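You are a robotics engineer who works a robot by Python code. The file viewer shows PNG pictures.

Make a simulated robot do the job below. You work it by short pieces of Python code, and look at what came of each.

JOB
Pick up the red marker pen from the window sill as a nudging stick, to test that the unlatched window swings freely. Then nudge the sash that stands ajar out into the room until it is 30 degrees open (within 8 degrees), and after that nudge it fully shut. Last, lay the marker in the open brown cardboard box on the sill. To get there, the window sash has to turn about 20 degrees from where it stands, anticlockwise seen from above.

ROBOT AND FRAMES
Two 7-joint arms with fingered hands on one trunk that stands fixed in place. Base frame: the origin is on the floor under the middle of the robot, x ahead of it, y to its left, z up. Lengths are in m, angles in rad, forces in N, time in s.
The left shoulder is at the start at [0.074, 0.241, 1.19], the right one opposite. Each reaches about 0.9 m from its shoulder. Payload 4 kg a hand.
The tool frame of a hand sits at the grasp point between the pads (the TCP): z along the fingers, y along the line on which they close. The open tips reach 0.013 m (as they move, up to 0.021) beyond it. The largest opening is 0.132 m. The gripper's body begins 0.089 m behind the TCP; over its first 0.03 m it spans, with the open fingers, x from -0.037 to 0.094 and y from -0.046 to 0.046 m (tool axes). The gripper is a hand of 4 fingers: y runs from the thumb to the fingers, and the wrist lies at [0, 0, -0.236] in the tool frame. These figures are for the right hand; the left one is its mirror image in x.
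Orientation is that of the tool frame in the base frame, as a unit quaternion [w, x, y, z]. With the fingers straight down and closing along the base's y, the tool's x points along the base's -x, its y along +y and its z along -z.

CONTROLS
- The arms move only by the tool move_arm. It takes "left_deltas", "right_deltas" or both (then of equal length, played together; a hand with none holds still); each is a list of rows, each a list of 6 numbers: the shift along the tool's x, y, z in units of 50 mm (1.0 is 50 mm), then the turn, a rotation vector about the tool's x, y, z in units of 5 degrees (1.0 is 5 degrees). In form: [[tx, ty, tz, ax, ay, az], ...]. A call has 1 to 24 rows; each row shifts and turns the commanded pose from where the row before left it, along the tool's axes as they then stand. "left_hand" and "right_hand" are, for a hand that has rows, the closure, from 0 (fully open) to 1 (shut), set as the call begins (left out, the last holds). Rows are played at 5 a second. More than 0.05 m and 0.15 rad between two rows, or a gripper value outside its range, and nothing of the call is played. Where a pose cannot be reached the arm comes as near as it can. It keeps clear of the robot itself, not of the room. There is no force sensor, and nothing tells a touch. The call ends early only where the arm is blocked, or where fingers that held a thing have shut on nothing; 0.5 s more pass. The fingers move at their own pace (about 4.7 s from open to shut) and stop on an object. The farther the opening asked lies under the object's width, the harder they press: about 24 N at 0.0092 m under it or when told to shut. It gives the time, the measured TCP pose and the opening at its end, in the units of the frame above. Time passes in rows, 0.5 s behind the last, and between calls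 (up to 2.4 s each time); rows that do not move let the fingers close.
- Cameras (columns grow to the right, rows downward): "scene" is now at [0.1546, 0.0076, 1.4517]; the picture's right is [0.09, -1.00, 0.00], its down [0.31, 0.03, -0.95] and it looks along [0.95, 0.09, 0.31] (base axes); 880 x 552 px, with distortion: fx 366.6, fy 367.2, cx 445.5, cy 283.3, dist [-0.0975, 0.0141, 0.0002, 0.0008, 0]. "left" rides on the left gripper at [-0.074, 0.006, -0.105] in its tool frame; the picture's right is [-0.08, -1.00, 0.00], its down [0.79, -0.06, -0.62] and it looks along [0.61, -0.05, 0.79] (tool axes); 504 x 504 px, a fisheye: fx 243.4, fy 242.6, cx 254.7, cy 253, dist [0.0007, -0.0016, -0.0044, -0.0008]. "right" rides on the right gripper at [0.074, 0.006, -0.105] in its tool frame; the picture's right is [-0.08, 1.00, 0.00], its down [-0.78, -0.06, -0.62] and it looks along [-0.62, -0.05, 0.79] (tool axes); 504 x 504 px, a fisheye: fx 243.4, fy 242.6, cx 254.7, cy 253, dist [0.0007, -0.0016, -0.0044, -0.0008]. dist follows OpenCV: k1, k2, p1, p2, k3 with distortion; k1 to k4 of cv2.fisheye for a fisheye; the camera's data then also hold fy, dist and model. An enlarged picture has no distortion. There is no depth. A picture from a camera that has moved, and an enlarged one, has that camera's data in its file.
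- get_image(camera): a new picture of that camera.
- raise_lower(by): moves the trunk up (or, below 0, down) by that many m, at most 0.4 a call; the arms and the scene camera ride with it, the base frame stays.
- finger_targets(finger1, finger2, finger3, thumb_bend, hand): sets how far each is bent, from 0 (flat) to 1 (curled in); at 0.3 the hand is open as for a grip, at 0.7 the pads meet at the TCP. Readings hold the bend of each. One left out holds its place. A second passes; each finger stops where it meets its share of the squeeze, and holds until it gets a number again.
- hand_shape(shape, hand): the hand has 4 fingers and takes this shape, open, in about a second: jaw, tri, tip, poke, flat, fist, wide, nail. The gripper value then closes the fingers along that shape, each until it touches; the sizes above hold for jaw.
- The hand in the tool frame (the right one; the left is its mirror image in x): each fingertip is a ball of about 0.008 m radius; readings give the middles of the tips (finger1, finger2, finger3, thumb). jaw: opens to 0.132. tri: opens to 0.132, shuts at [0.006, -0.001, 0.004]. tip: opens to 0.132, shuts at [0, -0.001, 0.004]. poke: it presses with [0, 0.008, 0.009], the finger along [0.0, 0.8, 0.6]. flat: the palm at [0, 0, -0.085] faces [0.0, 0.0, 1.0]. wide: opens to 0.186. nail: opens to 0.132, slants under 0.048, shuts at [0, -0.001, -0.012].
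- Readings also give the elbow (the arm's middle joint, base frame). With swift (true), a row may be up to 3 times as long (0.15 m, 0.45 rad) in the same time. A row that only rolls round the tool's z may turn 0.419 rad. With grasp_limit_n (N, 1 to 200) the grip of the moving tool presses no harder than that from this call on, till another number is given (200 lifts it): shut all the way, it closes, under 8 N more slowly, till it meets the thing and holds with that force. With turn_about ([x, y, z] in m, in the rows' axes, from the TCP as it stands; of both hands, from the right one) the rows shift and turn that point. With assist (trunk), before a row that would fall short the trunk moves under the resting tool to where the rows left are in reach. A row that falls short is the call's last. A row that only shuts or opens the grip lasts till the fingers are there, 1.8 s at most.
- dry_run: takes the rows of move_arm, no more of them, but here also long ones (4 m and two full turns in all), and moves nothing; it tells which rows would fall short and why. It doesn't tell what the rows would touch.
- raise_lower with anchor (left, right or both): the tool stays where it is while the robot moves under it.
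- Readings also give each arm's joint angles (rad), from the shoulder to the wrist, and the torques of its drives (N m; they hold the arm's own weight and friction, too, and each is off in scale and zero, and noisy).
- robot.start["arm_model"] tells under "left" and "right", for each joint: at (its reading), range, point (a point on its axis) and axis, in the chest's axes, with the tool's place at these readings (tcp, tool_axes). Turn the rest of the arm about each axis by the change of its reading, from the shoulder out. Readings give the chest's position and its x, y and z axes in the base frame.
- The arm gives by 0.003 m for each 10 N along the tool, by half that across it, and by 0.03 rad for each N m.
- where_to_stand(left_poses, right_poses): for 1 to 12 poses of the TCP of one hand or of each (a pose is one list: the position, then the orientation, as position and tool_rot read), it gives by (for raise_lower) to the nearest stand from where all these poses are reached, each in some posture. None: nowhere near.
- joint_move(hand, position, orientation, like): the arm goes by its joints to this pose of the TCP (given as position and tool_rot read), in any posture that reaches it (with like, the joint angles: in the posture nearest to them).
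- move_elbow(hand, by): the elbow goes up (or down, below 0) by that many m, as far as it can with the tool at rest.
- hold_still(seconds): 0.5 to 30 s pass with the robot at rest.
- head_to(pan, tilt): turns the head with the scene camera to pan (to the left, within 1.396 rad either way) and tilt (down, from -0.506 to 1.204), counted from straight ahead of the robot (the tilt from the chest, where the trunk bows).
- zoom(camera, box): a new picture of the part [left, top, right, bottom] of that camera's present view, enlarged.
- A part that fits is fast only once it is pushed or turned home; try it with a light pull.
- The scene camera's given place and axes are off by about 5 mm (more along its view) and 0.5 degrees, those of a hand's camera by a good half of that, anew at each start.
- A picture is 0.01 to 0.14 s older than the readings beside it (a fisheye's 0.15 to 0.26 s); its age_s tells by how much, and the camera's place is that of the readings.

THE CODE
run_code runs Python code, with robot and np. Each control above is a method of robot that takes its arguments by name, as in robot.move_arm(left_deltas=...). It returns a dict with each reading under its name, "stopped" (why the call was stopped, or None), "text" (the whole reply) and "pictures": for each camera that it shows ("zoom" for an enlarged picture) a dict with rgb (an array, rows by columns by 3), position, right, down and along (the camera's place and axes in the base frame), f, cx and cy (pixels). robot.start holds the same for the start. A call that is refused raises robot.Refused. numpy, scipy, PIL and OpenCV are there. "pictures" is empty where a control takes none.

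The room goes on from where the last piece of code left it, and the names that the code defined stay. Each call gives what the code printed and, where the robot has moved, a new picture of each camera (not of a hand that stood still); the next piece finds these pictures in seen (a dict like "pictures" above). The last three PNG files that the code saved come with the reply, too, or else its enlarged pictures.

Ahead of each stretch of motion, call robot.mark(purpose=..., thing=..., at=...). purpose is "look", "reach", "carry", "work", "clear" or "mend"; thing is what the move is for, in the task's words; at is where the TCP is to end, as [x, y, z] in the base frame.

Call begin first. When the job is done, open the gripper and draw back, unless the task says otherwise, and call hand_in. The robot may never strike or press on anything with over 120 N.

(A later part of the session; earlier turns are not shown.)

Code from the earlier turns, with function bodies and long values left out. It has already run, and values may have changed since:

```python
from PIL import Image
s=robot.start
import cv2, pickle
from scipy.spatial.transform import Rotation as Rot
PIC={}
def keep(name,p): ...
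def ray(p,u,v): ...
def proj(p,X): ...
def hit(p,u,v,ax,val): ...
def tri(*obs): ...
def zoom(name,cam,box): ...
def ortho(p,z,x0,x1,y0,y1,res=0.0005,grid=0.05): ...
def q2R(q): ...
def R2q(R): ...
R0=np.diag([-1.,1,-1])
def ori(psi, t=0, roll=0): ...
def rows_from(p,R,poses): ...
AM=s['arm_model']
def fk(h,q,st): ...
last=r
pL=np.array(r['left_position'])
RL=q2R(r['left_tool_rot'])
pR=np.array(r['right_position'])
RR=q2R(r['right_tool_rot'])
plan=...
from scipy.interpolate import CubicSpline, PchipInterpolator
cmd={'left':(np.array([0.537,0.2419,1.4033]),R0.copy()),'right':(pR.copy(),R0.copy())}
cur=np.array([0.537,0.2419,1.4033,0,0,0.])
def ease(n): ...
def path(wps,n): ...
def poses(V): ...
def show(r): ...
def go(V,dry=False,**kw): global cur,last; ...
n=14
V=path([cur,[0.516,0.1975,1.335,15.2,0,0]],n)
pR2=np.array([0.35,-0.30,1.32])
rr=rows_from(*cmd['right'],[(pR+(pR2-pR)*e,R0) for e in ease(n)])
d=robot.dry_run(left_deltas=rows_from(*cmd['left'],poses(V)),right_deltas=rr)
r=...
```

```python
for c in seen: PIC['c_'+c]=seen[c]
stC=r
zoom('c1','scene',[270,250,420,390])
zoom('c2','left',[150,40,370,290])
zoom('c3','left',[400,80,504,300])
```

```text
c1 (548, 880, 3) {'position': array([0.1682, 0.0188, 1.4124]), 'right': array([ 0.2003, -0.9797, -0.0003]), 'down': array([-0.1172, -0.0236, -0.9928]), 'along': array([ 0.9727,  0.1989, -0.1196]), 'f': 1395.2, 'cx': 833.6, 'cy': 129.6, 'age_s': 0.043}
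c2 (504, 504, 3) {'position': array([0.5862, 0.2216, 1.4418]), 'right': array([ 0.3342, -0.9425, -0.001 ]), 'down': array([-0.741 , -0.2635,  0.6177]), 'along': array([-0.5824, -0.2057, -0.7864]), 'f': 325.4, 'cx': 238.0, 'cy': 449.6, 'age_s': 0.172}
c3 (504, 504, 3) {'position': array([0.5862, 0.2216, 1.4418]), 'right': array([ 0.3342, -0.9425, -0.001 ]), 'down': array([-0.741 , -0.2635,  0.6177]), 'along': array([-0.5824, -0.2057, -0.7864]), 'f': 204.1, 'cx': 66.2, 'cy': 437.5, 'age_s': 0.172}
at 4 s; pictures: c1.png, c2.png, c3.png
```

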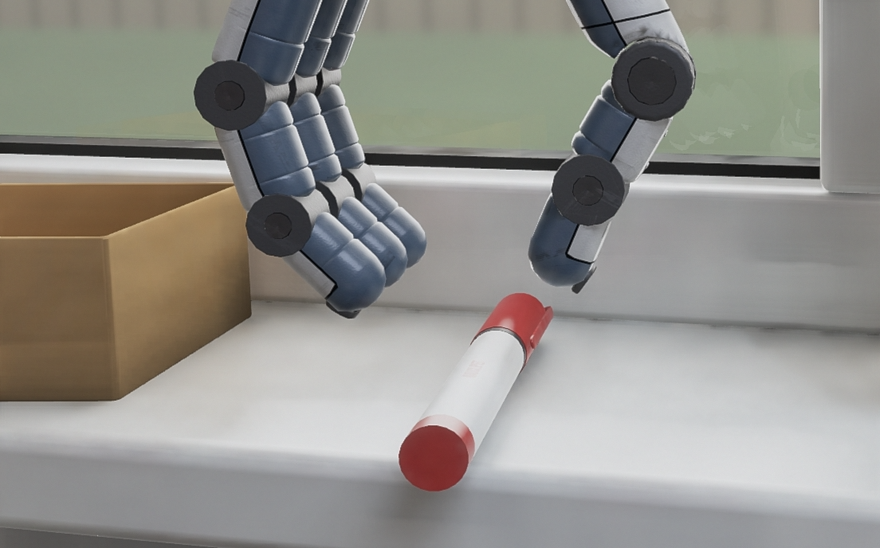

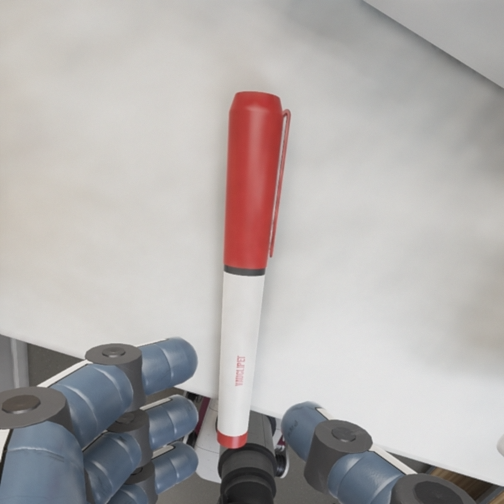

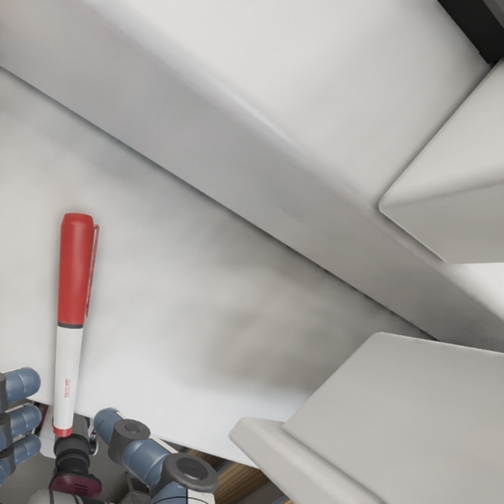

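```python
def tips(st):
    p=np.array(st['left_position']);R=q2R(st['left_tool_rot']);return p+np.array(st['left_fingertips'])@R.T
T=tips(stC);print(T);print(proj('c1',T));print(proj('c2',T))
print('start tips',proj('b1',tips(s)))
print('finger1 tri',tri(('c1',398,240),('c2',175,360)),'thumb',tri(('c1',561,254),('c2',304,424)),'f3',tri(('c1',353,277),('c2',180,461)))
print('ring',tri(('c1',501,330),('c2',245,271)),tri(('z3',223,294),('c2',245,271)))
print('tail top',tri(('c1',434,425),('c2',232,449)))
print('band top',tri(('c1',441,415),('c2',233,436)))
print('text',tri(('c1',473,369),('c2',239.5,371)),tri(('z3',236,385),('c2',239.5,371)))
for z in (1.288,1.290,1.292):
    print(z)
    for a,b in [((217.5,432),(248.5,432)),((223.5,275),(265.5,275)),((224,255),(269,255)),((229,110),(283,110)),((236,94),(279,94))]:
        A=hit('c2',*a,2,z);B=hit('c2',*b,2,z);print('  ',(A+B)/2,np.linalg.norm(A-B))
print('tail by scene',hit('c1',434,458,0,0.4775), 70/1395.2*((hit('c1',434,458,0,0.4775)-PIC['c1']['position'])@PIC['c1']['along']))
for nm,a,b in [('lip front',(198,438),(228,437)),('lip back',(206,419),(243,417)),('body front',(240,417),(283,423)),('body back',(281,335),(378,332)),('mullion',(241,268),(378,207))]:
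    print(nm,tri(('z5',*a),('c3',*b)),hit('c3',*b,2,1.32 if 'lip' in nm else 1.333))
```

```text
[[0.531  0.2267 1.329 ]
 [0.5077 0.2205 1.329 ]
 [0.4865 0.2154 1.3291]
 [0.5219 0.1723 1.3319]]
[[381.6297 251.8319]
 [358.448  269.7183]
 [332.3975 287.9451]
 [544.9298 255.9275]]
[[175.2472 367.694 ]
 [177.4716 422.4927]
 [177.7496 462.5766]
 [298.9873 431.982 ]]
start tips [[346.3183 504.7255]
 [316.4692 506.2484]
 [284.1136 506.9894]
 [600.2006 507.54  ]]
finger1 tri (array([0.5361, 0.2259, 1.3318]), [0.0015674222958469409, 0.0015674222958470035]) thumb (array([0.5263, 0.1707, 1.3314]), [0.0012202781536200043, 0.001220278153619953]) f3 (array([0.4908, 0.2136, 1.3315]), [0.0014377828566785864, 0.0014377828566786135])
ring (array([0.5656, 0.2091, 1.2974]), [0.0022983439806649034, 0.002298343980664828]) (array([0.566 , 0.2124, 1.3098]), [0.0005074666269761973, 0.0005074666269762625])
tail top (array([0.4791, 0.186 , 1.2972]), [0.0013360110661881756, 0.0013360110661882248])
band top (array([0.4875, 0.1883, 1.2969]), [0.001273926504777657, 0.0012739265047777264])
text (array([0.5249, 0.1978, 1.2975]), [0.001405665902216319, 0.0014056659022163602]) (array([0.5317, 0.2018, 1.316 ]), [0.0004057796441959505, 0.0004057796441960945])
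1.288
   [0.4835 0.1884 1.288 ] 0.017873242349093897
   [0.5617 0.2102 1.288 ] 0.017757942960249438
   [0.5688 0.2119 1.288 ] 0.018401220205560218
   [0.6087 0.2234 1.288 ] 0.017833724204505522
   [0.6122 0.2243 1.288 ] 0.013905729143524172
1.29
   [0.4848 0.1888 1.29  ] 0.017640820471992544
   [0.562  0.2103 1.29  ] 0.017527020425005646
   [0.5691 0.212  1.29  ] 0.018161932556593256
   [0.6084 0.2234 1.29  ] 0.017601816217450852
   [0.6119 0.2243 1.29  ] 0.013724900416040124
1.292
   [0.4862 0.1893 1.292 ] 0.017408398594891225
   [0.5623 0.2105 1.292 ] 0.01729609788976183
   [0.5693 0.2122 1.292 ] 0.01792264490762626
   [0.6081 0.2234 1.292 ] 0.01736990823039611
   [0.6116 0.2242 1.292 ] 0.013544071688556102
tail by scene [0.4775 0.1839 1.2893] 0.017480806232676623
lip front (array([0.5393, 0.0799, 1.3244]), [8.883023086691416e-05, 8.883023086693607e-05]) [0.5375 0.0745 1.32  ]
lip back (array([0.5551, 0.0805, 1.3216]), [0.00017640142013516846, 0.00017640142013514604]) [0.5549 0.0788 1.32  ]
body front (array([0.5627, 0.0663, 1.3335]), [0.0007140720043274128, 0.0007140720043273135]) [0.5633 0.0661 1.333 ]
body back (array([0.6138, 0.085 , 1.3421]), [0.0006338364778516824, 0.0006338364778513802]) [0.6168 0.0733 1.333 ]
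mullion (array([0.6402, 0.1253, 1.3367]), [0.0008049889824455869, 0.0008049889824454254]) [0.6422 0.1229 1.333 ]
at 4 s; pictures: none, as the robot has not moved
```

```python
robot.mark(purpose='reach',thing='red marker pen',at=[0.517,0.1988,1.294])
r=go(path([cur,[0.5175,0.1988,1.2945,15.4,0,0]],8),left_hand=0.77)
zoom('d1','scene',[280,300,410,400])
```

```text
stopped None t 6.2
  position [0.5176, 0.1973, 1.2949]
  tool_rot [-0.001, -0.131, 0.991, 0.0]
  width 0.0305
  bend [0.61, 0.61, 0.61, 0.61]
  fingertips [[-0.0227, 0.0229, 0.005], [-0.0004, 0.0238, 0.0048], [0.0227, 0.0226, 0.0051], [-0.0002, -0.0248, 0.0031]]
  joint angles [2.939, -0.01, 0.117, 1.304, -0.024, -1.546, 1.95]
  joint torques [12.18, 0.79, 1.0, -5.83, 0.05, 0.05, 0.05]
  elbow [0.2056, 0.2315, 1.5121]
  err mm [ 0.1 -1.5  0.4] deg(tool) [-0.0154  0.1136  0.3395] chest [0.0535, 0.0005, 1.1916]
d1 (548, 880, 3) {'position': array([0.1679, 0.0192, 1.4124]), 'right': array([ 0.2003, -0.9797,  0.    ]), 'down': array([-0.117 , -0.0239, -0.9928]), 'along': array([ 0.9727,  0.1989, -0.1195]), 'f': 1943.3, 'cx': 986.9, 'cy': -88.6, 'age_s': 0.043}
at 6 s; pictures: scene, left, d1.png
```

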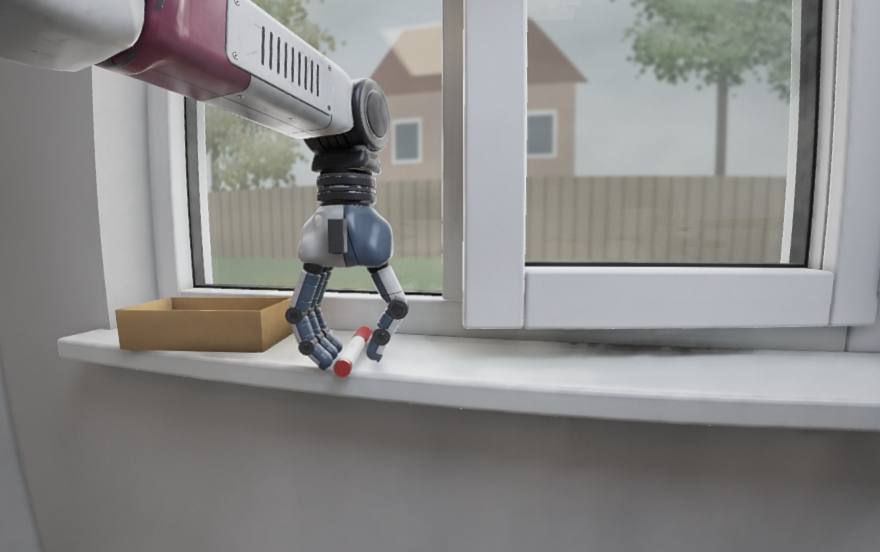

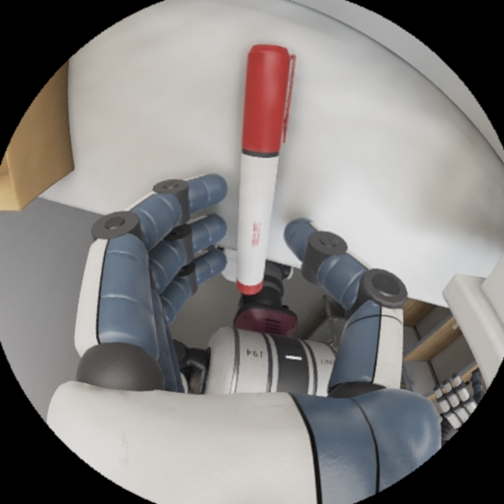

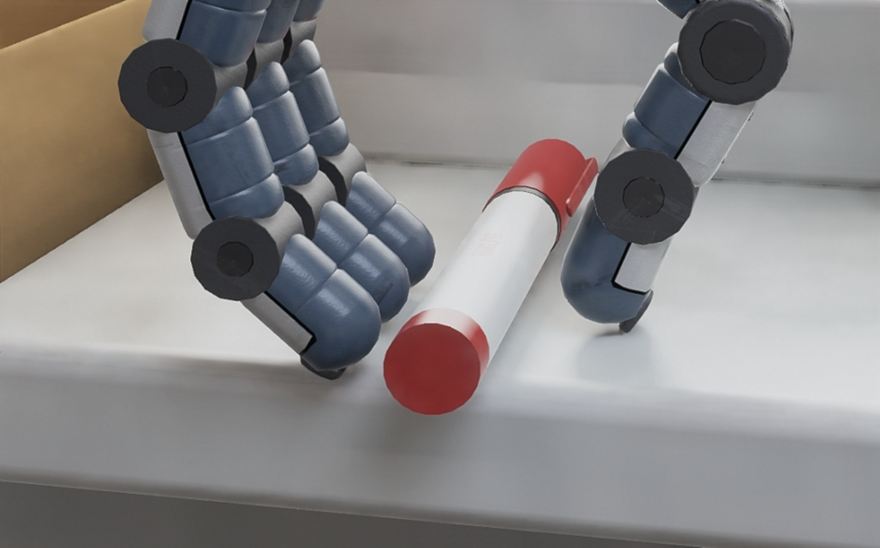

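```python
v=cur.copy();v[2]-=0.002
r=go([v]*6,left_hand=1.0)
zoom('e1','scene',[280,300,410,400])
```

```text
stopped None t 7.9
  position [0.5174, 0.1969, 1.2935]
  tool_rot [0.0, -0.131, 0.991, 0.0]
  width 0.0141
  bend [0.67, 0.68, 0.68, 0.65]
  fingertips [[-0.0228, 0.013, 0.0045], [-0.0006, 0.0125, 0.0042], [0.0222, 0.0121, 0.0048], [0.0005, -0.016, 0.003]]
  joint angles [2.941, -0.01, 0.117, 1.309, -0.023, -1.539, 1.95]
  joint torques [10.27, 0.56, 0.74, -4.89, -0.09, -0.09, 0.0]
  elbow [0.1978, 0.2344, 1.5101]
  err mm [-0.1 -1.9  1. ] deg(tool) [0.     0.     0.3395] chest [0.0533, 0.0004, 1.1916]
e1 (548, 880, 3) {'position': array([0.1677, 0.019 , 1.4124]), 'right': array([ 0.2003, -0.9797, -0.0001]), 'down': array([-0.1169, -0.0238, -0.9929]), 'along': array([ 0.9727,  0.1989, -0.1192]), 'f': 1943.3, 'cx': 986.9, 'cy': -88.6, 'age_s': 0.027}
at 8 s; pictures: scene, left, e1.png
```

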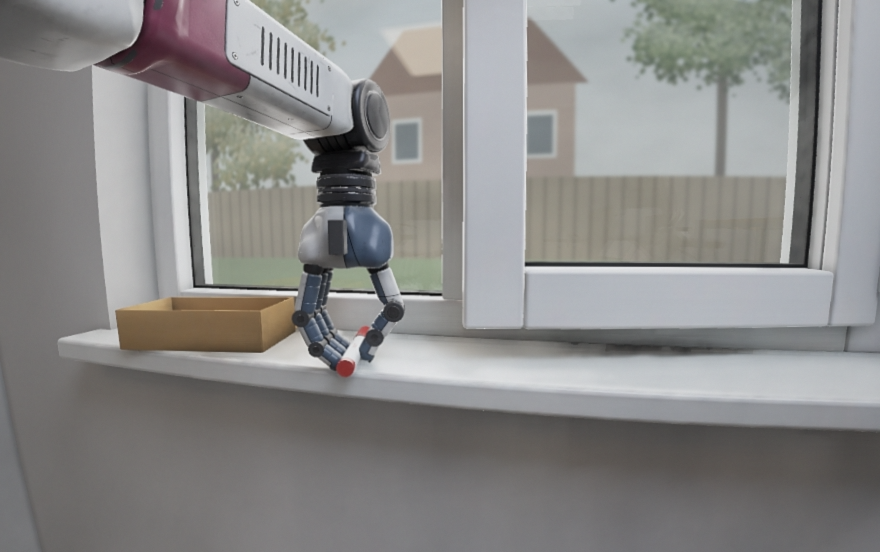

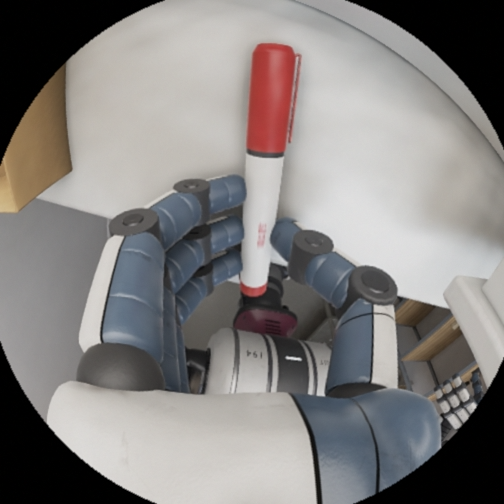

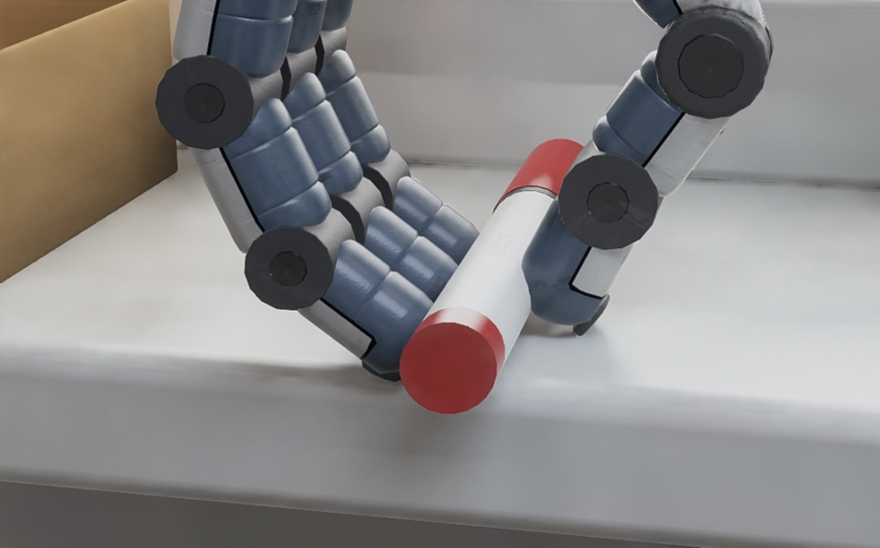

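```python
def ease(n,a=0.25):
    u=np.arange(1,n+1)/n;vm=1/(1-a)
    return np.where(u<a,vm*u*u/(2*a),np.where(u>1-a,1-vm*(1-u)**2/(2*a),vm*(u-a/2)))
TIP=np.array([-0.098,-0.003,0.004]);TAIL=np.array([0.040,-0.002,0.004])
robot.mark(purpose='carry',thing='red marker pen, to the free edge of the sash',at=[0.581,0.187,1.345])
r=go(path([cur,[0.5175,0.1988,1.325,15.4,0,0]],5))
if r['left_width']>0.011 and not r['stopped']:
    V=path([cur,[0.533,0.196,1.342,-35,9,0],[0.581,0.187,1.345,-90,18,0]],19)
    tp=np.array([p+R@TIP for p,R in poses(V)]);print(tp[::3])
    r=go(V)
```

```text
stopped None t 9.4
  position [0.5182, 0.1985, 1.3252]
  tool_rot [0.0, -0.131, 0.991, 0.0]
  width 0.014
  bend [0.67, 0.68, 0.68, 0.65]
  fingertips [[-0.0228, 0.013, 0.0045], [-0.0006, 0.0125, 0.0042], [0.0222, 0.0121, 0.0048], [0.0005, -0.016, 0.003]]
  joint angles [2.929, -0.016, 0.112, 1.192, -0.019, -1.646, 1.944]
  joint torques [11.42, 0.59, 1.26, -6.13, 0.13, -0.08, 0.03]
  elbow [0.2046, 0.234, 1.5096]
  err mm [ 0.7 -0.3  0.2] deg(tool) [0.     0.     0.3395] chest [0.0535, 0.0006, 1.1916]
[[0.6132 0.2205 1.3217]
 [0.6178 0.1985 1.3313]
 [0.6171 0.1589 1.3467]
 [0.6058 0.126  1.3566]
 [0.5917 0.1036 1.3642]
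 [0.5809 0.0938 1.3698]
 [0.578  0.0926 1.3715]]
stopped None t 13.6
  position [0.5803, 0.186, 1.3445]
  tool_rot [0.111, 0.699, 0.698, -0.11]
  width 0.0142
  bend [0.68, 0.68, 0.68, 0.65]
  fingertips [[-0.0228, 0.013, 0.0045], [-0.0006, 0.0125, 0.0042], [0.0222, 0.0121, 0.0048], [0.0005, -0.016, 0.003]]
  joint angles [2.613, 0.25, 0.609, 0.782, -0.237, -1.794, 0.309]
  joint torques [15.35, -1.18, 3.96, -4.54, 0.41, 0.18, 0.02]
  elbow [0.2884, 0.3096, 1.4498]
  err mm [-0.7 -1.  -0.5] deg(tool) [-0.0673  0.0211  0.0927] chest [0.0536, 0.0006, 1.1915]
at 14 s; pictures: scene, left
```

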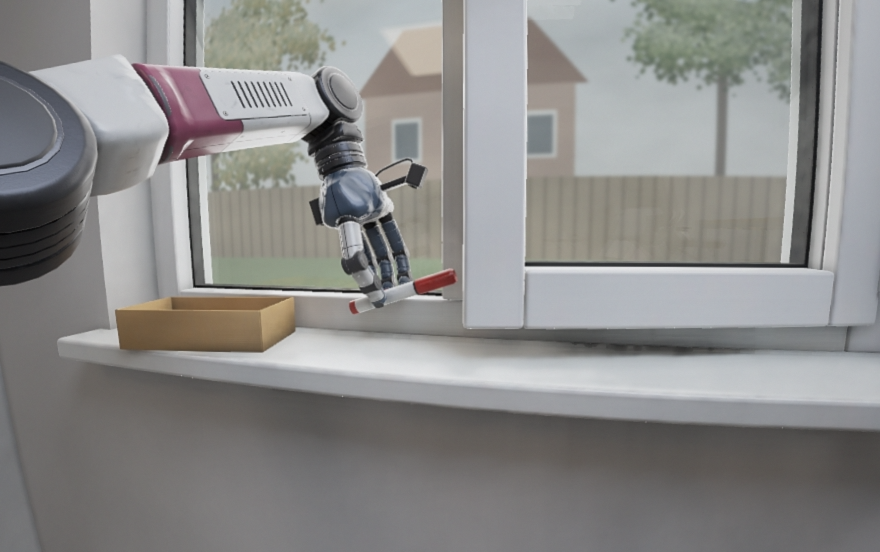

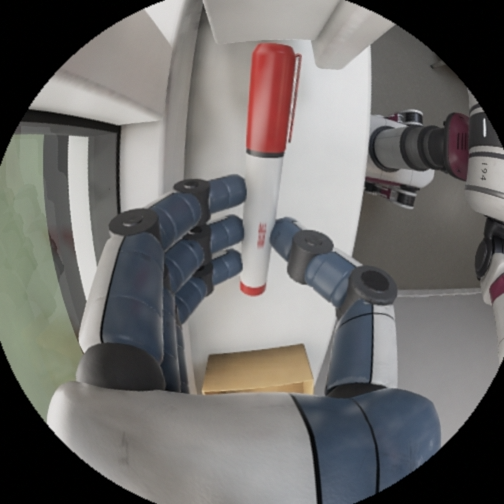

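```python
for c in seen: PIC['f_'+c]=seen[c]
stF=r
zoom('f1','scene',[390,245,500,335])
zoom('f2','left',[190,0,370,130])
zoom('f3','right',[140,290,504,470])
```

```text
f1 (548, 880, 3) {'position': array([0.1681, 0.0193, 1.4122]), 'right': array([ 0.2003, -0.9797,  0.0001]), 'down': array([-0.1171, -0.024 , -0.9928]), 'along': array([ 0.9727,  0.1989, -0.1195]), 'f': 2228.1, 'cx': 443.2, 'cy': 233.1, 'age_s': 0.027}
f2 (504, 504, 3) {'position': array([0.586 , 0.1469, 1.4681]), 'right': array([-0.9971, -0.0745,  0.0196]), 'down': array([-0.0632,  0.9366,  0.3446]), 'along': array([-0.0439,  0.3423, -0.9385]), 'f': 192.8, 'cx': 90.5, 'cy': 413.2, 'age_s': 0.189}
f3 (504, 504, 3) {'position': array([ 0.2761, -0.2943,  1.4254]), 'right': array([0.0773, 0.997 , 0.0012]), 'down': array([ 0.7844, -0.0615,  0.6173]), 'along': array([ 0.6155, -0.0468, -0.7867]), 'f': 173.8, 'cx': 131.1, 'cy': 131.1, 'age_s': 0.194}
at 14 s; pictures: f1.png, f2.png, f3.png
```

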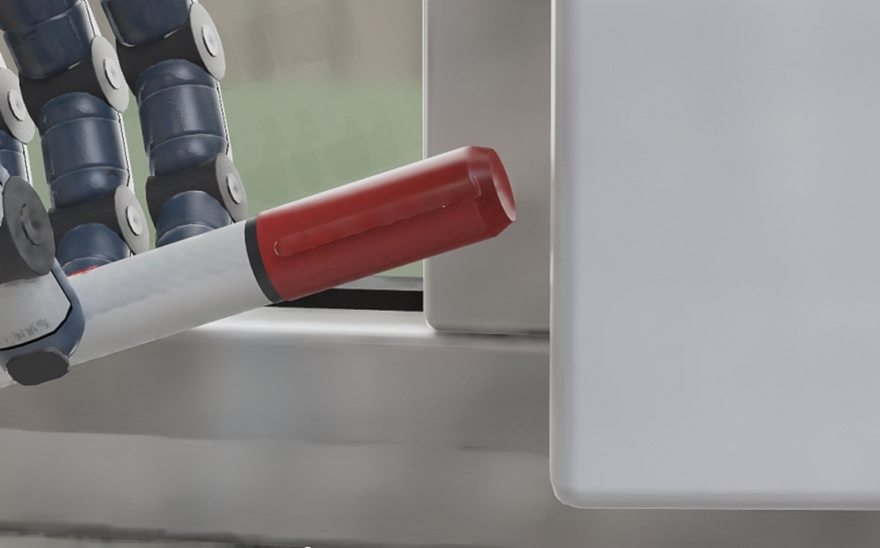

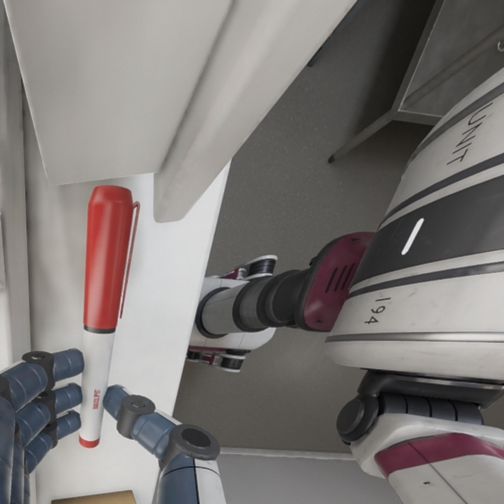

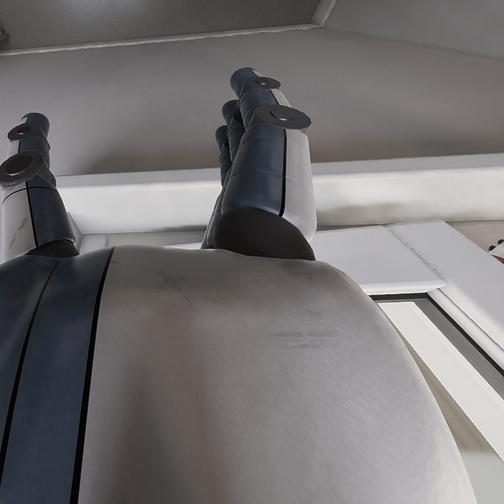

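```python
def un(P,th=9.8):
    t=np.radians(th);return np.array([-np.sin(t)*P[0]+np.cos(t)*P[1],np.cos(t)*P[0]+np.sin(t)*P[1]])
tip,e=tri(('f1',504,186),('f2',113,190));print('tip',tip,e,un(tip))
p=np.array(stF['left_position']);R=q2R(stF['left_tool_rot']);print('tip in tool',R.T@(tip-p))
rg,e=tri(('f1',263,260),('f2',99,329));print('ring',rg,e,R.T@(rg-p))
F={}
for nm,obs in [('lip front',[('f2',181,223),('z5',198,438),('c3',228,437),('f1',551,507)]),('lip back',[('f2',154,223),('z5',206,419),('c3',243,417)]),('body front',[('f2',156,172),('z5',240,417),('c3',283,423)]),('body back',[('f2',52,184),('z5',281,335),('c3',378,332)])]:
    X,e=tri(*obs);F[nm]=X;H=hit(*obs[0],2,1.320 if 'lip' in nm else 1.334);print(nm,X,np.round(e,4),un(X),'| f2 only',H,un(H))
print('lip inner',hit('f2',154,173,2,1.32))
# vertical edges seen from two places
def vline(*obs):
    A=np.zeros((2,2));b=np.zeros(2)
    for p_,u,v in obs:
        o,d=ray(p_,u,v);d=d[:2]/np.linalg.norm(d[:2]);M=np.eye(2)-np.outer(d,d);A+=M;b+=M@o[:2]
    return np.linalg.solve(A,b)
for nm,obs in [('front edge',[('f2',355,0),('f1',551,100)]),('inner corner',[('f2',233,0),('z5',440,490)]),('back edge',[('f2',5,0),('z5',504,342)])]:
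    X=vline(*obs);print(nm,X,un(X))
```

```text
tip [0.5797 0.0919 1.3708] [0.00019703882148767177, 0.0001970388214876537] [-0.0081  0.5869]
tip in tool [-0.0976 -0.0005  0.0041]
ring [0.5798 0.1394 1.3555] [0.00028636879492217746, 0.0002863687949221436] [-0.0477 -0.0004  0.0039]
lip front [0.5364 0.0756 1.3205] [0.0025 0.0014 0.0013 0.0003] [-0.0168  0.5415] | f2 only [0.5335 0.0749 1.32  ] [-0.017   0.5385]
lip back [0.5521 0.0751 1.3166] [0.003  0.0013 0.0019] [-0.02    0.5569] | f2 only [0.5499 0.0763 1.32  ] [-0.0184  0.5549]
body front [0.5595 0.0607 1.3294] [0.0043 0.0014 0.003 ] [-0.0354  0.5617] | f2 only [0.5561 0.0628 1.334 ] [-0.0328  0.5587]
body back [0.6135 0.0706 1.3299] [0.0041 0.0014 0.004 ] [-0.0349  0.6165] | f2 only [0.6088 0.0719 1.334 ] [-0.0328  0.6122]
lip inner [0.5541 0.0545 1.32  ]
front edge [0.5348 0.076 ] [-0.0162  0.5399]
inner corner [0.5891 0.1551] [0.0526 0.6069]
back edge [0.6172 0.0514] [-0.0544  0.617 ]
at 14 s; pictures: none, as the robot has not moved
```

```python
TIP=np.array([-0.0976,-0.001,0.0041]);H=np.array([0.62,-0.399]);TH0=9.8
def sashpt(u,n,th):
    t=np.radians(TH0);P=n*np.array([np.cos(t),np.sin(t)])+u*np.array([-np.sin(t),np.cos(t)])
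    a=np.radians(th-TH0);return H+np.array([[np.cos(a),-np.sin(a)],[np.sin(a),np.cos(a)]])@(P-H)
def bytip(xy,z,psi,t,roll=0):
    return np.r_[np.r_[xy,z]-ori(psi,t,roll)@TIP,psi,t,roll]
def tipof(r): return np.array(r['left_position'])+q2R(r['left_tool_rot'])@TIP
ZT=1.368
def hook(th,u=-0.027,n=0.571): return bytip(sashpt(u,n,th),ZT,-90+th-6,13)
V1=path([cur,hook(TH0,n=0.579)],6)
print(V1[-1],hook(16),hook(30))
go([V1[-1]]+[hook(t) for t in (12,16,20,25,30)],dry=True)
robot.mark(purpose='reach',thing='lip on the free edge of the sash, with the marker',at=list(map(float,V1[-1][:3])))
r=go(V1);print(un(tipof(r)))
zoom('g2','left',[200,0,360,120])
```

```text
[  0.5698   0.1678   1.35   -86.2     13.       0.    ] [  0.5012   0.1569   1.35   -80.      13.       0.    ] [  0.3702   0.1116   1.35   -66.      13.       0.    ]
every row is in reach
left fingertips at the last pose, as now bent (base frame): [[0.392, 0.095, 1.35], [0.383, 0.115, 1.345], [0.373, 0.135, 1.34], [0.356, 0.104, 1.347]]
stopped None t 14.9
  position [0.5704, 0.1671, 1.3497]
  tool_rot [0.084, 0.681, 0.724, -0.076]
  width 0.0142
  bend [0.68, 0.68, 0.68, 0.65]
  fingertips [[-0.0228, 0.013, 0.0045], [-0.0002, 0.0118, 0.0056], [0.0222, 0.0121, 0.0048], [0.0005, -0.016, 0.003]]
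  joint angles [2.665, 0.195, 0.583, 0.836, -0.251, -1.775, 0.401]
  joint torques [15.22, -0.77, 3.6, -4.64, 0.35, 0.13, 0.06]
  elbow [0.2775, 0.2919, 1.4635]
  err mm [ 0.619  -0.7213 -0.3397] deg(tool) [-0.1835 -0.0019  0.3149] chest [0.0533, 0.0002, 1.1915]
[-0.0278  0.579 ]
g2 (504, 504, 3) {'position': array([0.5786, 0.1191, 1.4695]), 'right': array([-0.9905, -0.1369,  0.014 ]), 'down': array([-0.1183,  0.8987,  0.4222]), 'along': array([-0.0703,  0.4165, -0.9064]), 'f': 198.8, 'cx': 77.6, 'cy': 426.0, 'age_s': 0.189}
at 15 s; pictures: scene, left, g2.png
```

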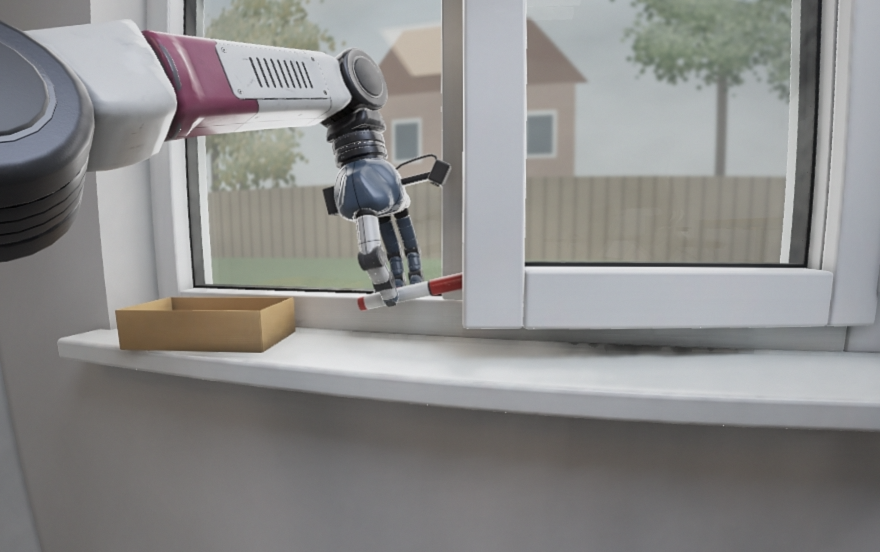

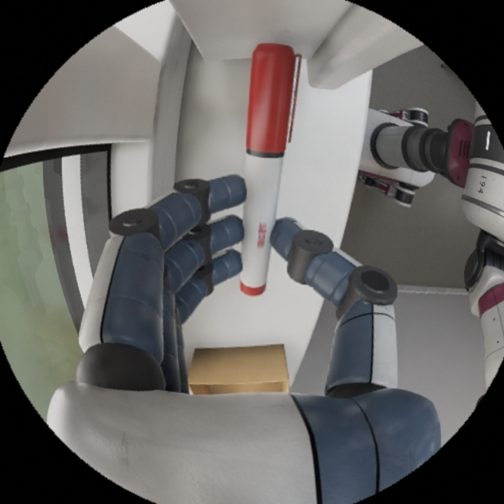

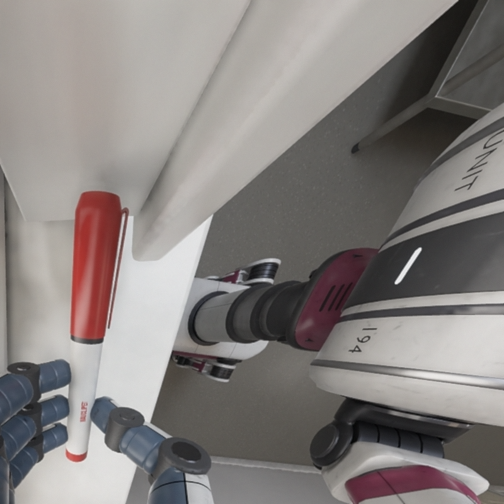

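```python
for uv,z in [((22,221),1.334),((138,211),1.334),((133,261),1.32),((160,262),1.32)]: print(un(hit('g2',*uv,2,z)))
print('tip',un(hit('g2',101,192,2,ZT+0.005)))
robot.mark(purpose='work',thing='nudge the sash open to 30 degrees with the marker',at=list(map(float,hook(30)[:3])))
th_a=TH0-np.degrees(0.008/0.47)
r=go([hook(th_a+(16-th_a)*e) for e in ease(14)])
zoom('h2','left',[200,0,360,120])
zoom('h1','scene',[400,230,880,400])
```

```text
[-0.0336  0.615 ]
[-0.0357  0.5564]
[-0.0193  0.5538]
[-0.0183  0.5374]
tip [-0.0252  0.5795]
stopped None t 17.8
  position [0.501, 0.1568, 1.3512]
  tool_rot [0.087, 0.638, 0.762, -0.072]
  width 0.0141
  bend [0.67, 0.68, 0.68, 0.65]
  fingertips [[-0.0228, 0.013, 0.0045], [0.0001, 0.0134, 0.0052], [0.0229, 0.0126, 0.0035], [0.0005, -0.016, 0.003]]
  joint angles [2.901, 0.288, 0.583, 1.232, -0.237, -1.623, 0.618]
  joint torques [11.63, -0.74, 4.13, -4.96, 0.3, -0.02, -0.1]
  elbow [0.2084, 0.323, 1.495]
  err mm [-0.1683 -0.0772  1.1603] deg(tool) [-0.1012  0.0348 -0.1116] chest [0.0541, 0.0003, 1.1908]
h2 (504, 504, 3) {'position': array([0.517 , 0.1082, 1.4698]), 'right': array([-0.9693, -0.2453,  0.0171]), 'down': array([-0.215 ,  0.8791,  0.4255]), 'along': array([-0.1194,  0.4087, -0.9048]), 'f': 198.8, 'cx': 77.6, 'cy': 426.0, 'age_s': 0.172}
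h1 (548, 880, 3) {'position': array([0.1683, 0.0192, 1.4116]), 'right': array([ 0.2003, -0.9797,  0.    ]), 'down': array([-0.117 , -0.0239, -0.9928]), 'along': array([ 0.9727,  0.1989, -0.1194]), 'f': 587.8, 'cx': 73.8, 'cy': 215.2, 'age_s': 0.043}
at 18 s; pictures: scene, left, h2.png, h1.png
```

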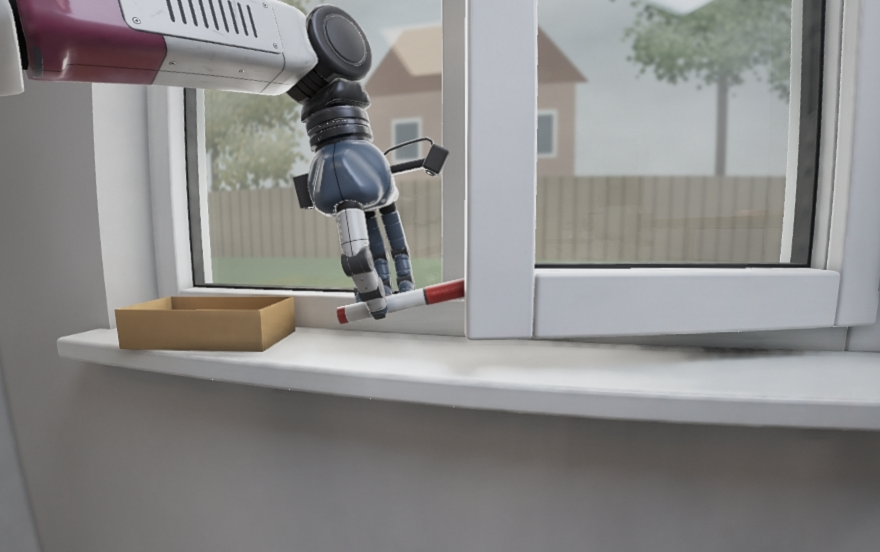

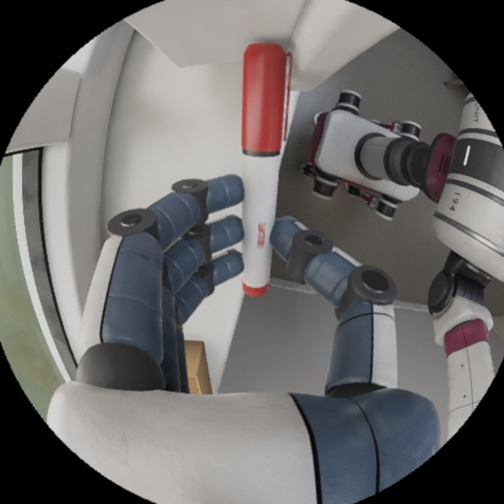

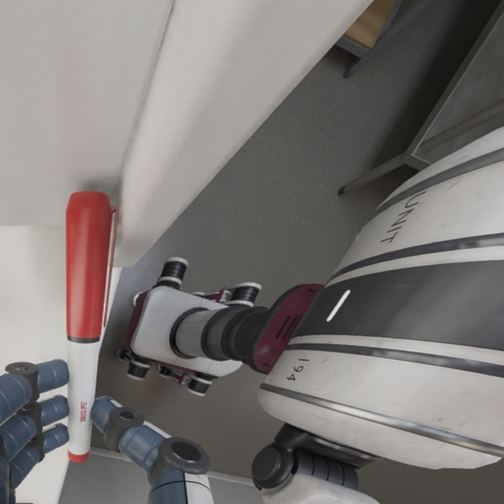

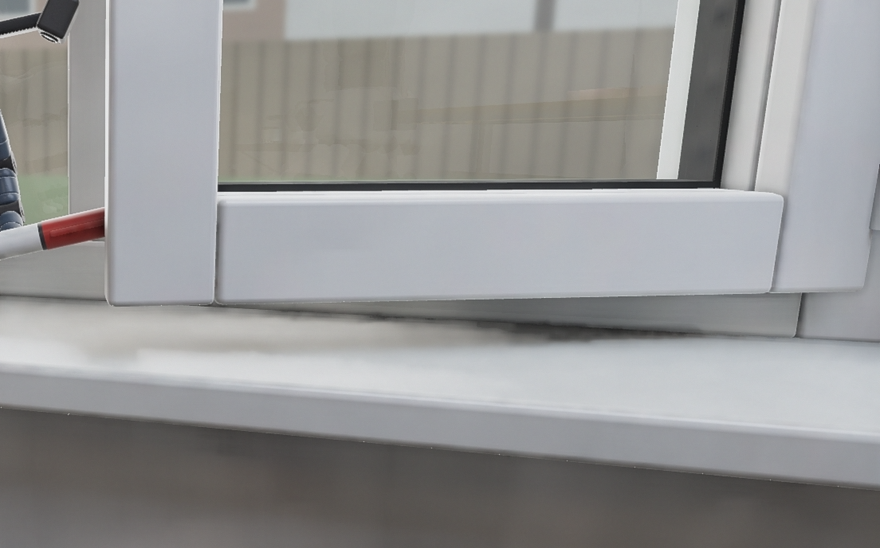

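```python
a=hit('h1',112,305,2,1.32);b=hit('h1',862,291,2,1.32);print(a,b,np.degrees(np.arctan2(b[0]-a[0],a[1]-b[1])))
A0=hit('g2',160,262,2,1.32);A1=hit('h2',137,267,2,1.32)
for A in (A0,A1): print(A,np.linalg.norm(A[:2]-H),np.degrees(np.arctan2(-(A[0]-H[0]),A[1]-H[1])))
for p_,uv in (('g2',(60,218)),('h2',(50,225))): A=hit(p_,*uv,2,1.334);print(np.linalg.norm(A[:2]-H))
print(np.linalg.norm(hit('g2',101,192,2,ZT+0.005)[:2]-H),np.linalg.norm(hit('h2',90,192,2,ZT+0.006)[:2]-H))
```

```text
[0.4953 0.0637 1.32  ] [ 0.6223 -0.3947  1.32  ] 15.476715027923758
[0.5327 0.0734 1.32  ] 0.48041167569053456 10.46728331547598
[0.4884 0.0638 1.32  ] 0.48113830625406495 15.878500700540366
0.46751319434761607
0.46867739037202294
0.4749450892677576 0.47370520807637206
at 18 s; pictures: none, as the robot has not moved
```

```python
r=go([hook(16+(30.6-16)*e) for e in ease(24)])
zoom('i2','left',[200,0,360,120])
zoom('i1','scene',[400,230,880,420])
```

```text
stopped None t 23.2
  position [0.3654, 0.1082, 1.3508]
  tool_rot [0.094, 0.538, 0.835, -0.061]
  width 0.0141
  bend [0.67, 0.68, 0.68, 0.65]
  fingertips [[-0.0228, 0.013, 0.0045], [0.0001, 0.0127, 0.0056], [0.0229, 0.0126, 0.0035], [0.0005, -0.016, 0.003]]
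  joint angles [2.894, 0.59, 1.211, 1.696, -0.525, -1.621, 1.494]
  joint torques [8.55, -3.25, 5.17, -4.49, 0.36, 0.34, -0.03]
  elbow [0.1827, 0.4086, 1.4682]
  err mm [ 0.5142 -0.7736  0.7603] deg(tool) [0.0838 0.1272 0.1788] chest [0.0542, 0.0004, 1.1909]
i2 (504, 504, 3) {'position': array([0.3908, 0.0657, 1.4695]), 'right': array([-0.8769, -0.4802,  0.0163]), 'down': array([-0.4286,  0.7968,  0.4258]), 'along': array([-0.2175,  0.3664, -0.9047]), 'f': 198.8, 'cx': 77.6, 'cy': 426.0, 'age_s': 0.172}
i1 (548, 880, 3) {'position': array([0.1684, 0.0192, 1.4117]), 'right': array([ 0.2003, -0.9797,  0.    ]), 'down': array([-0.1171, -0.024 , -0.9928]), 'along': array([ 0.9727,  0.1989, -0.1195]), 'f': 586.2, 'cx': 73.8, 'cy': 196.5, 'age_s': 0.043}
at 23 s; pictures: scene, left, i2.png, i1.png
```

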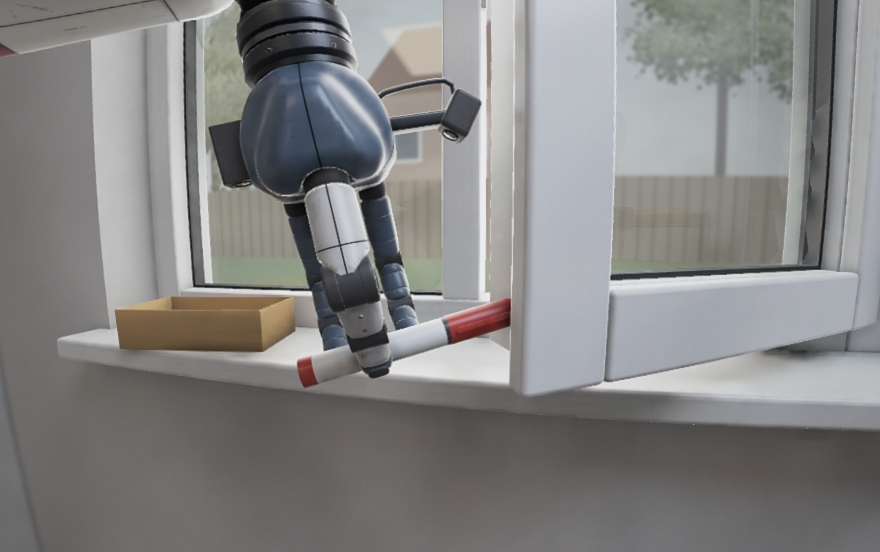

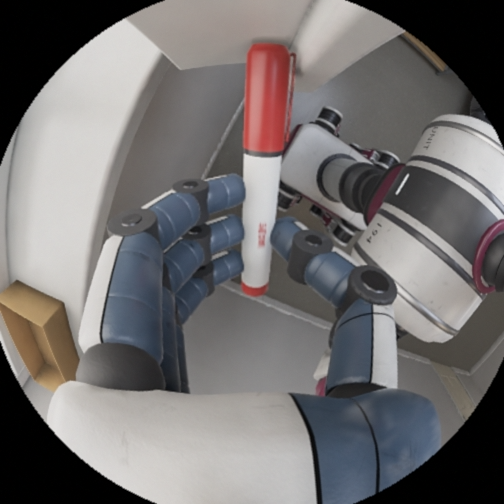

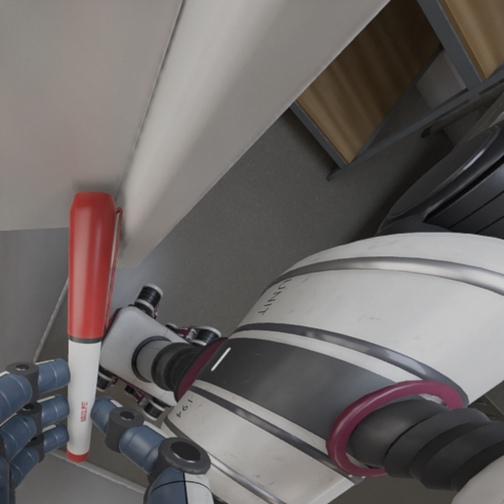

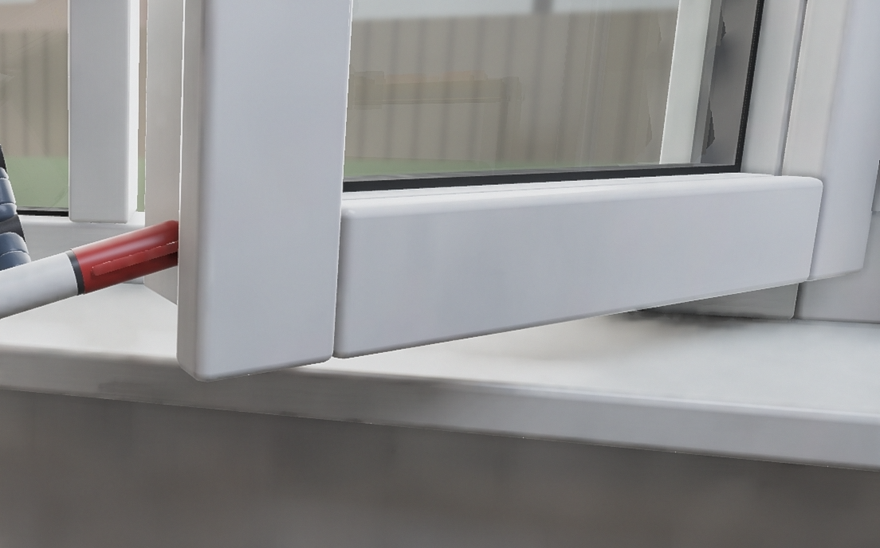

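```python
a=hit('i1',200,381,2,1.32);b=hit('i1',861,271,2,1.32);TH=np.degrees(np.arctan2(b[0]-a[0],a[1]-b[1]));print(a,b,'angle',TH)
A=hit('i2',137,267,2,1.32);print(A,np.linalg.norm(A[:2]-H),np.degrees(np.arctan2(-(A[0]-H[0]),A[1]-H[1]))-0.67)
def boxpts(lo,hi,k=5): return np.array(np.meshgrid(*[np.linspace(l,h,k) for l,h in zip(lo,hi)])).reshape(3,-1).T
HP={'cam':boxpts([-0.098,-0.012,-0.135],[-0.062,0.024,-0.095]),'fing':boxpts([-0.037,-0.052,-0.09],[0.037,0.052,0.015]),'body':boxpts([-0.048,-0.05,-0.28],[0.06,0.05,-0.085])}
def tosash(P,th):
    a=np.radians(TH0-th);Q=H+(P[:,:2]-H)@np.array([[np.cos(a),-np.sin(a)],[np.sin(a),np.cos(a)]]).T;return un(Q.T).T
def dsash(P,th):
    Q=tosash(P,th)
    def db(u1,n0,n1): return np.hypot(np.maximum(Q[:,0]-u1,0),np.maximum(np.maximum(n0-Q[:,1],Q[:,1]-n1),0))
    return np.minimum(db(-0.016,0.540,0.560),db(-0.031,0.55,0.616))
def clear(v,th):
    R=ori(*v[3:]);o={k:round(float(dsash(v[:3]+P@R.T,th).min()),3) for k,P in HP.items()}
    ring=np.array([[x,-0.001+0.009*np.cos(a),0.004+0.009*np.sin(a)] for x in np.linspace(-0.0976,0.04,40) for a in np.linspace(0,6.28,16)])
    o['pen']=round(float(dsash(v[:3]+ring@R.T,th).min()),4);o['wrist']=np.round(v[:3]-0.236*R[:,2],3);return o
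def push(th,gap=0.0):
    psi=np.interp(th,[0,30],[-15,-38]);t=22
    R=ori(psi,t);nn=np.array([np.cos(np.radians(th)),np.sin(np.radians(th)),0]);c=-R[:,0]@nn
    return bytip(sashpt(-0.044,0.5405-0.0072*np.sqrt(1-c*c)-gap,th),ZT,psi,t)
th=30.0
W=[cur,bytip(sashpt(-0.008,0.572,th),ZT,-63,14),bytip(sashpt(0.0,0.548,th),ZT,-55,17),bytip(sashpt(-0.012,0.520,th),ZT,-45,20),push(th,0.010)]
V=path(W,14)
for v in V: print(v,clear(v,th))
for t in (30,25,20,10,0): print(t,push(t),clear(push(t),t))
go(list(V)+[push(t) for t in (30,25,20,15,10,5,0)],dry=True)
```

```text
[0.3762 0.015  1.32  ] [ 0.6263 -0.3988  1.32  ] angle 31.147533665111393
[0.3743 0.0158 1.32  ] 0.48206044019664757 29.96997849090503
[  0.3644   0.1116   1.3499 -65.1934  13.0908   0.    ] {'cam': 0.015, 'fing': 0.05, 'body': 0.062, 'pen': 0.0, 'wrist': array([0.342, 0.16 , 1.58 ])}
[  0.3624   0.119    1.3494 -64.5135  13.381    0.    ] {'cam': 0.023, 'fing': 0.057, 'body': 0.07, 'pen': 0.0015, 'wrist': array([0.339, 0.168, 1.579])}
[  0.3578   0.1261   1.3485 -63.1763  13.929    0.    ] {'cam': 0.032, 'fing': 0.065, 'body': 0.078, 'pen': 0.0083, 'wrist': array([0.332, 0.177, 1.578])}
[  0.3479   0.1244   1.3469 -60.8389  14.8554   0.    ] {'cam': 0.036, 'fing': 0.067, 'body': 0.082, 'pen': 0.0096, 'wrist': array([0.318, 0.177, 1.575])}
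[  0.3339   0.1195   1.3451 -57.9047  15.971    0.    ] {'cam': 0.041, 'fing': 0.069, 'body': 0.086, 'pen': 0.0119, 'wrist': array([0.299, 0.174, 1.572])}
[  0.3213   0.1133   1.3434 -54.9418  17.0195   0.    ] {'cam': 0.044, 'fing': 0.071, 'body': 0.089, 'pen': 0.0133, 'wrist': array([0.282, 0.17 , 1.569])}
[  0.3102   0.1053   1.3419 -52.0744  17.9328   0.    ] {'cam': 0.046, 'fing': 0.07, 'body': 0.09, 'pen': 0.0129, 'wrist': array([0.266, 0.163, 1.566])}
[  0.2995   0.0948   1.3404 -49.1795  18.7927   0.    ] {'cam': 0.046, 'fing': 0.069, 'body': 0.091, 'pen': 0.0129, 'wrist': array([0.25 , 0.152, 1.564])}
[  0.2926   0.0832   1.3391 -46.3493  19.6089   0.    ] {'cam': 0.045, 'fing': 0.066, 'body': 0.089, 'pen': 0.0132, 'wrist': array([0.238, 0.141, 1.561])}
[  0.2919   0.0717   1.3378 -43.6612  20.3895   0.    ] {'cam': 0.04, 'fing': 0.059, 'body': 0.083, 'pen': 0.0122, 'wrist': array([0.232, 0.128, 1.559])}
[  0.2947   0.0597   1.3367 -41.1746  21.1049   0.    ] {'cam': 0.032, 'fing': 0.049, 'body': 0.075, 'pen': 0.0119, 'wrist': array([0.231, 0.116, 1.557])}
[  0.299    0.0504   1.3359 -39.3914  21.6105   0.    ] {'cam': 0.024, 'fing': 0.041, 'body': 0.067, 'pen': 0.0104, 'wrist': array([0.232, 0.106, 1.555])}
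[  0.3026   0.0446   1.3354 -38.3449  21.9039   0.    ] {'cam': 0.019, 'fing': 0.034, 'body': 0.062, 'pen': 0.0086, 'wrist': array([0.234, 0.099, 1.554])}
[  0.304    0.0426   1.3352 -38.      22.       0.    ] {'cam': 0.017, 'fing': 0.032, 'body': 0.059, 'pen': 0.0079, 'wrist': array([0.234, 0.097, 1.554])}
30 [  0.3127   0.0476   1.3352 -38.      22.       0.    ] {'cam': 0.013, 'fing': 0.03, 'body': 0.057, 'pen': 0.0, 'wrist': array([0.243, 0.102, 1.554])}
25 [  0.3442   0.0619   1.3352 -34.1667  22.       0.    ] {'cam': 0.016, 'fing': 0.032, 'body': 0.059, 'pen': 0.0, 'wrist': array([0.271, 0.112, 1.554])}
20 [  0.3777   0.0728   1.3352 -30.3333  22.       0.    ] {'cam': 0.019, 'fing': 0.034, 'body': 0.061, 'pen': 0.0, 'wrist': array([0.301, 0.117, 1.554])}
10 [  0.4496   0.084    1.3352 -22.6667  22.       0.    ] {'cam': 0.025, 'fing': 0.04, 'body': 0.068, 'pen': 0.0, 'wrist': array([0.368, 0.118, 1.554])}
0 [  0.5256   0.0805   1.3352 -15.      22.       0.    ] {'cam': 0.032, 'fing': 0.047, 'body': 0.075, 'pen': 0.0, 'wrist': array([0.44 , 0.103, 1.554])}
every row is in reach
left fingertips at the last pose, as now bent (base frame): [[0.551, 0.086, 1.339], [0.53, 0.091, 1.33], [0.51, 0.097, 1.322], [0.523, 0.064, 1.332]]
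at 23 s; pictures: scene
```

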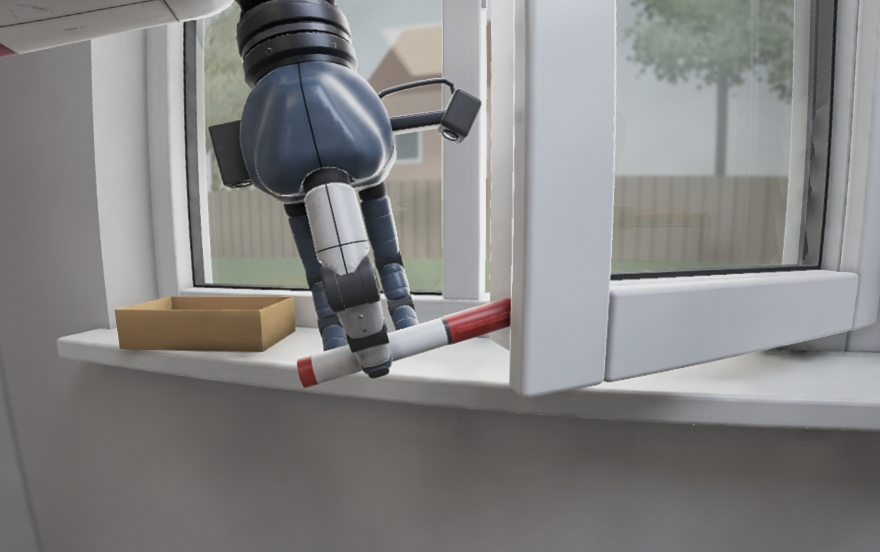

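```python
def push(th,gap=0.0):
    psi=np.interp(th,[0,30],[-12,-38]);t=np.interp(th,[0,30],[18,25])
    R=ori(psi,t);nn=np.array([np.cos(np.radians(th)),np.sin(np.radians(th)),0]);c=-R[:,0]@nn
    return bytip(sashpt(-0.044,0.5405-0.0072*np.sqrt(1-c*c)-gap,th),ZT,psi,t)
th=30.3
W=[cur,bytip(sashpt(-0.006,0.574,th),ZT,-63,14),bytip(sashpt(0.002,0.548,th),ZT,-55,18),bytip(sashpt(-0.012,0.520,th),ZT,-45,22),push(th,0.010)]
V=path(W,14);print(clear(V[-1],th),clear(push(30),30),clear(push(0),0))
robot.mark(purpose='reach',thing='front face of the sash, with the marker',at=list(map(float,V[-1][:3])))
r=go(V)
```

```text
{'cam': 0.022, 'fing': 0.03, 'body': 0.063, 'pen': 0.0079, 'wrist': array([0.225, 0.102, 1.544])} {'cam': 0.018, 'fing': 0.029, 'body': 0.06, 'pen': 0.0, 'wrist': array([0.236, 0.108, 1.544])} {'cam': 0.027, 'fing': 0.051, 'body': 0.071, 'pen': 0.0, 'wrist': array([0.452, 0.091, 1.566])}
stopped None t 26.4
  position [0.3013, 0.0392, 1.3307]
  tool_rot [0.205, 0.317, 0.923, -0.073]
  width 0.0142
  bend [0.68, 0.68, 0.68, 0.65]
  fingertips [[-0.0229, 0.0133, 0.0047], [0.0004, 0.0122, 0.0041], [0.0229, 0.0126, 0.0035], [0.0005, -0.016, 0.003]]
  joint angles [2.735, 0.593, 1.686, 1.998, -0.785, -1.489, 2.475]
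  joint torques [6.38, -1.71, 4.37, -5.43, -0.38, 0.34, -0.04]
  elbow [0.2162, 0.4077, 1.4556]
  err mm [-2.1503 -0.9571  0.2317] deg(tool) [ 0.2362 -0.1389 -0.1427] chest [0.0534, 0.001, 1.1921]
at 26 s; pictures: scene, left
```

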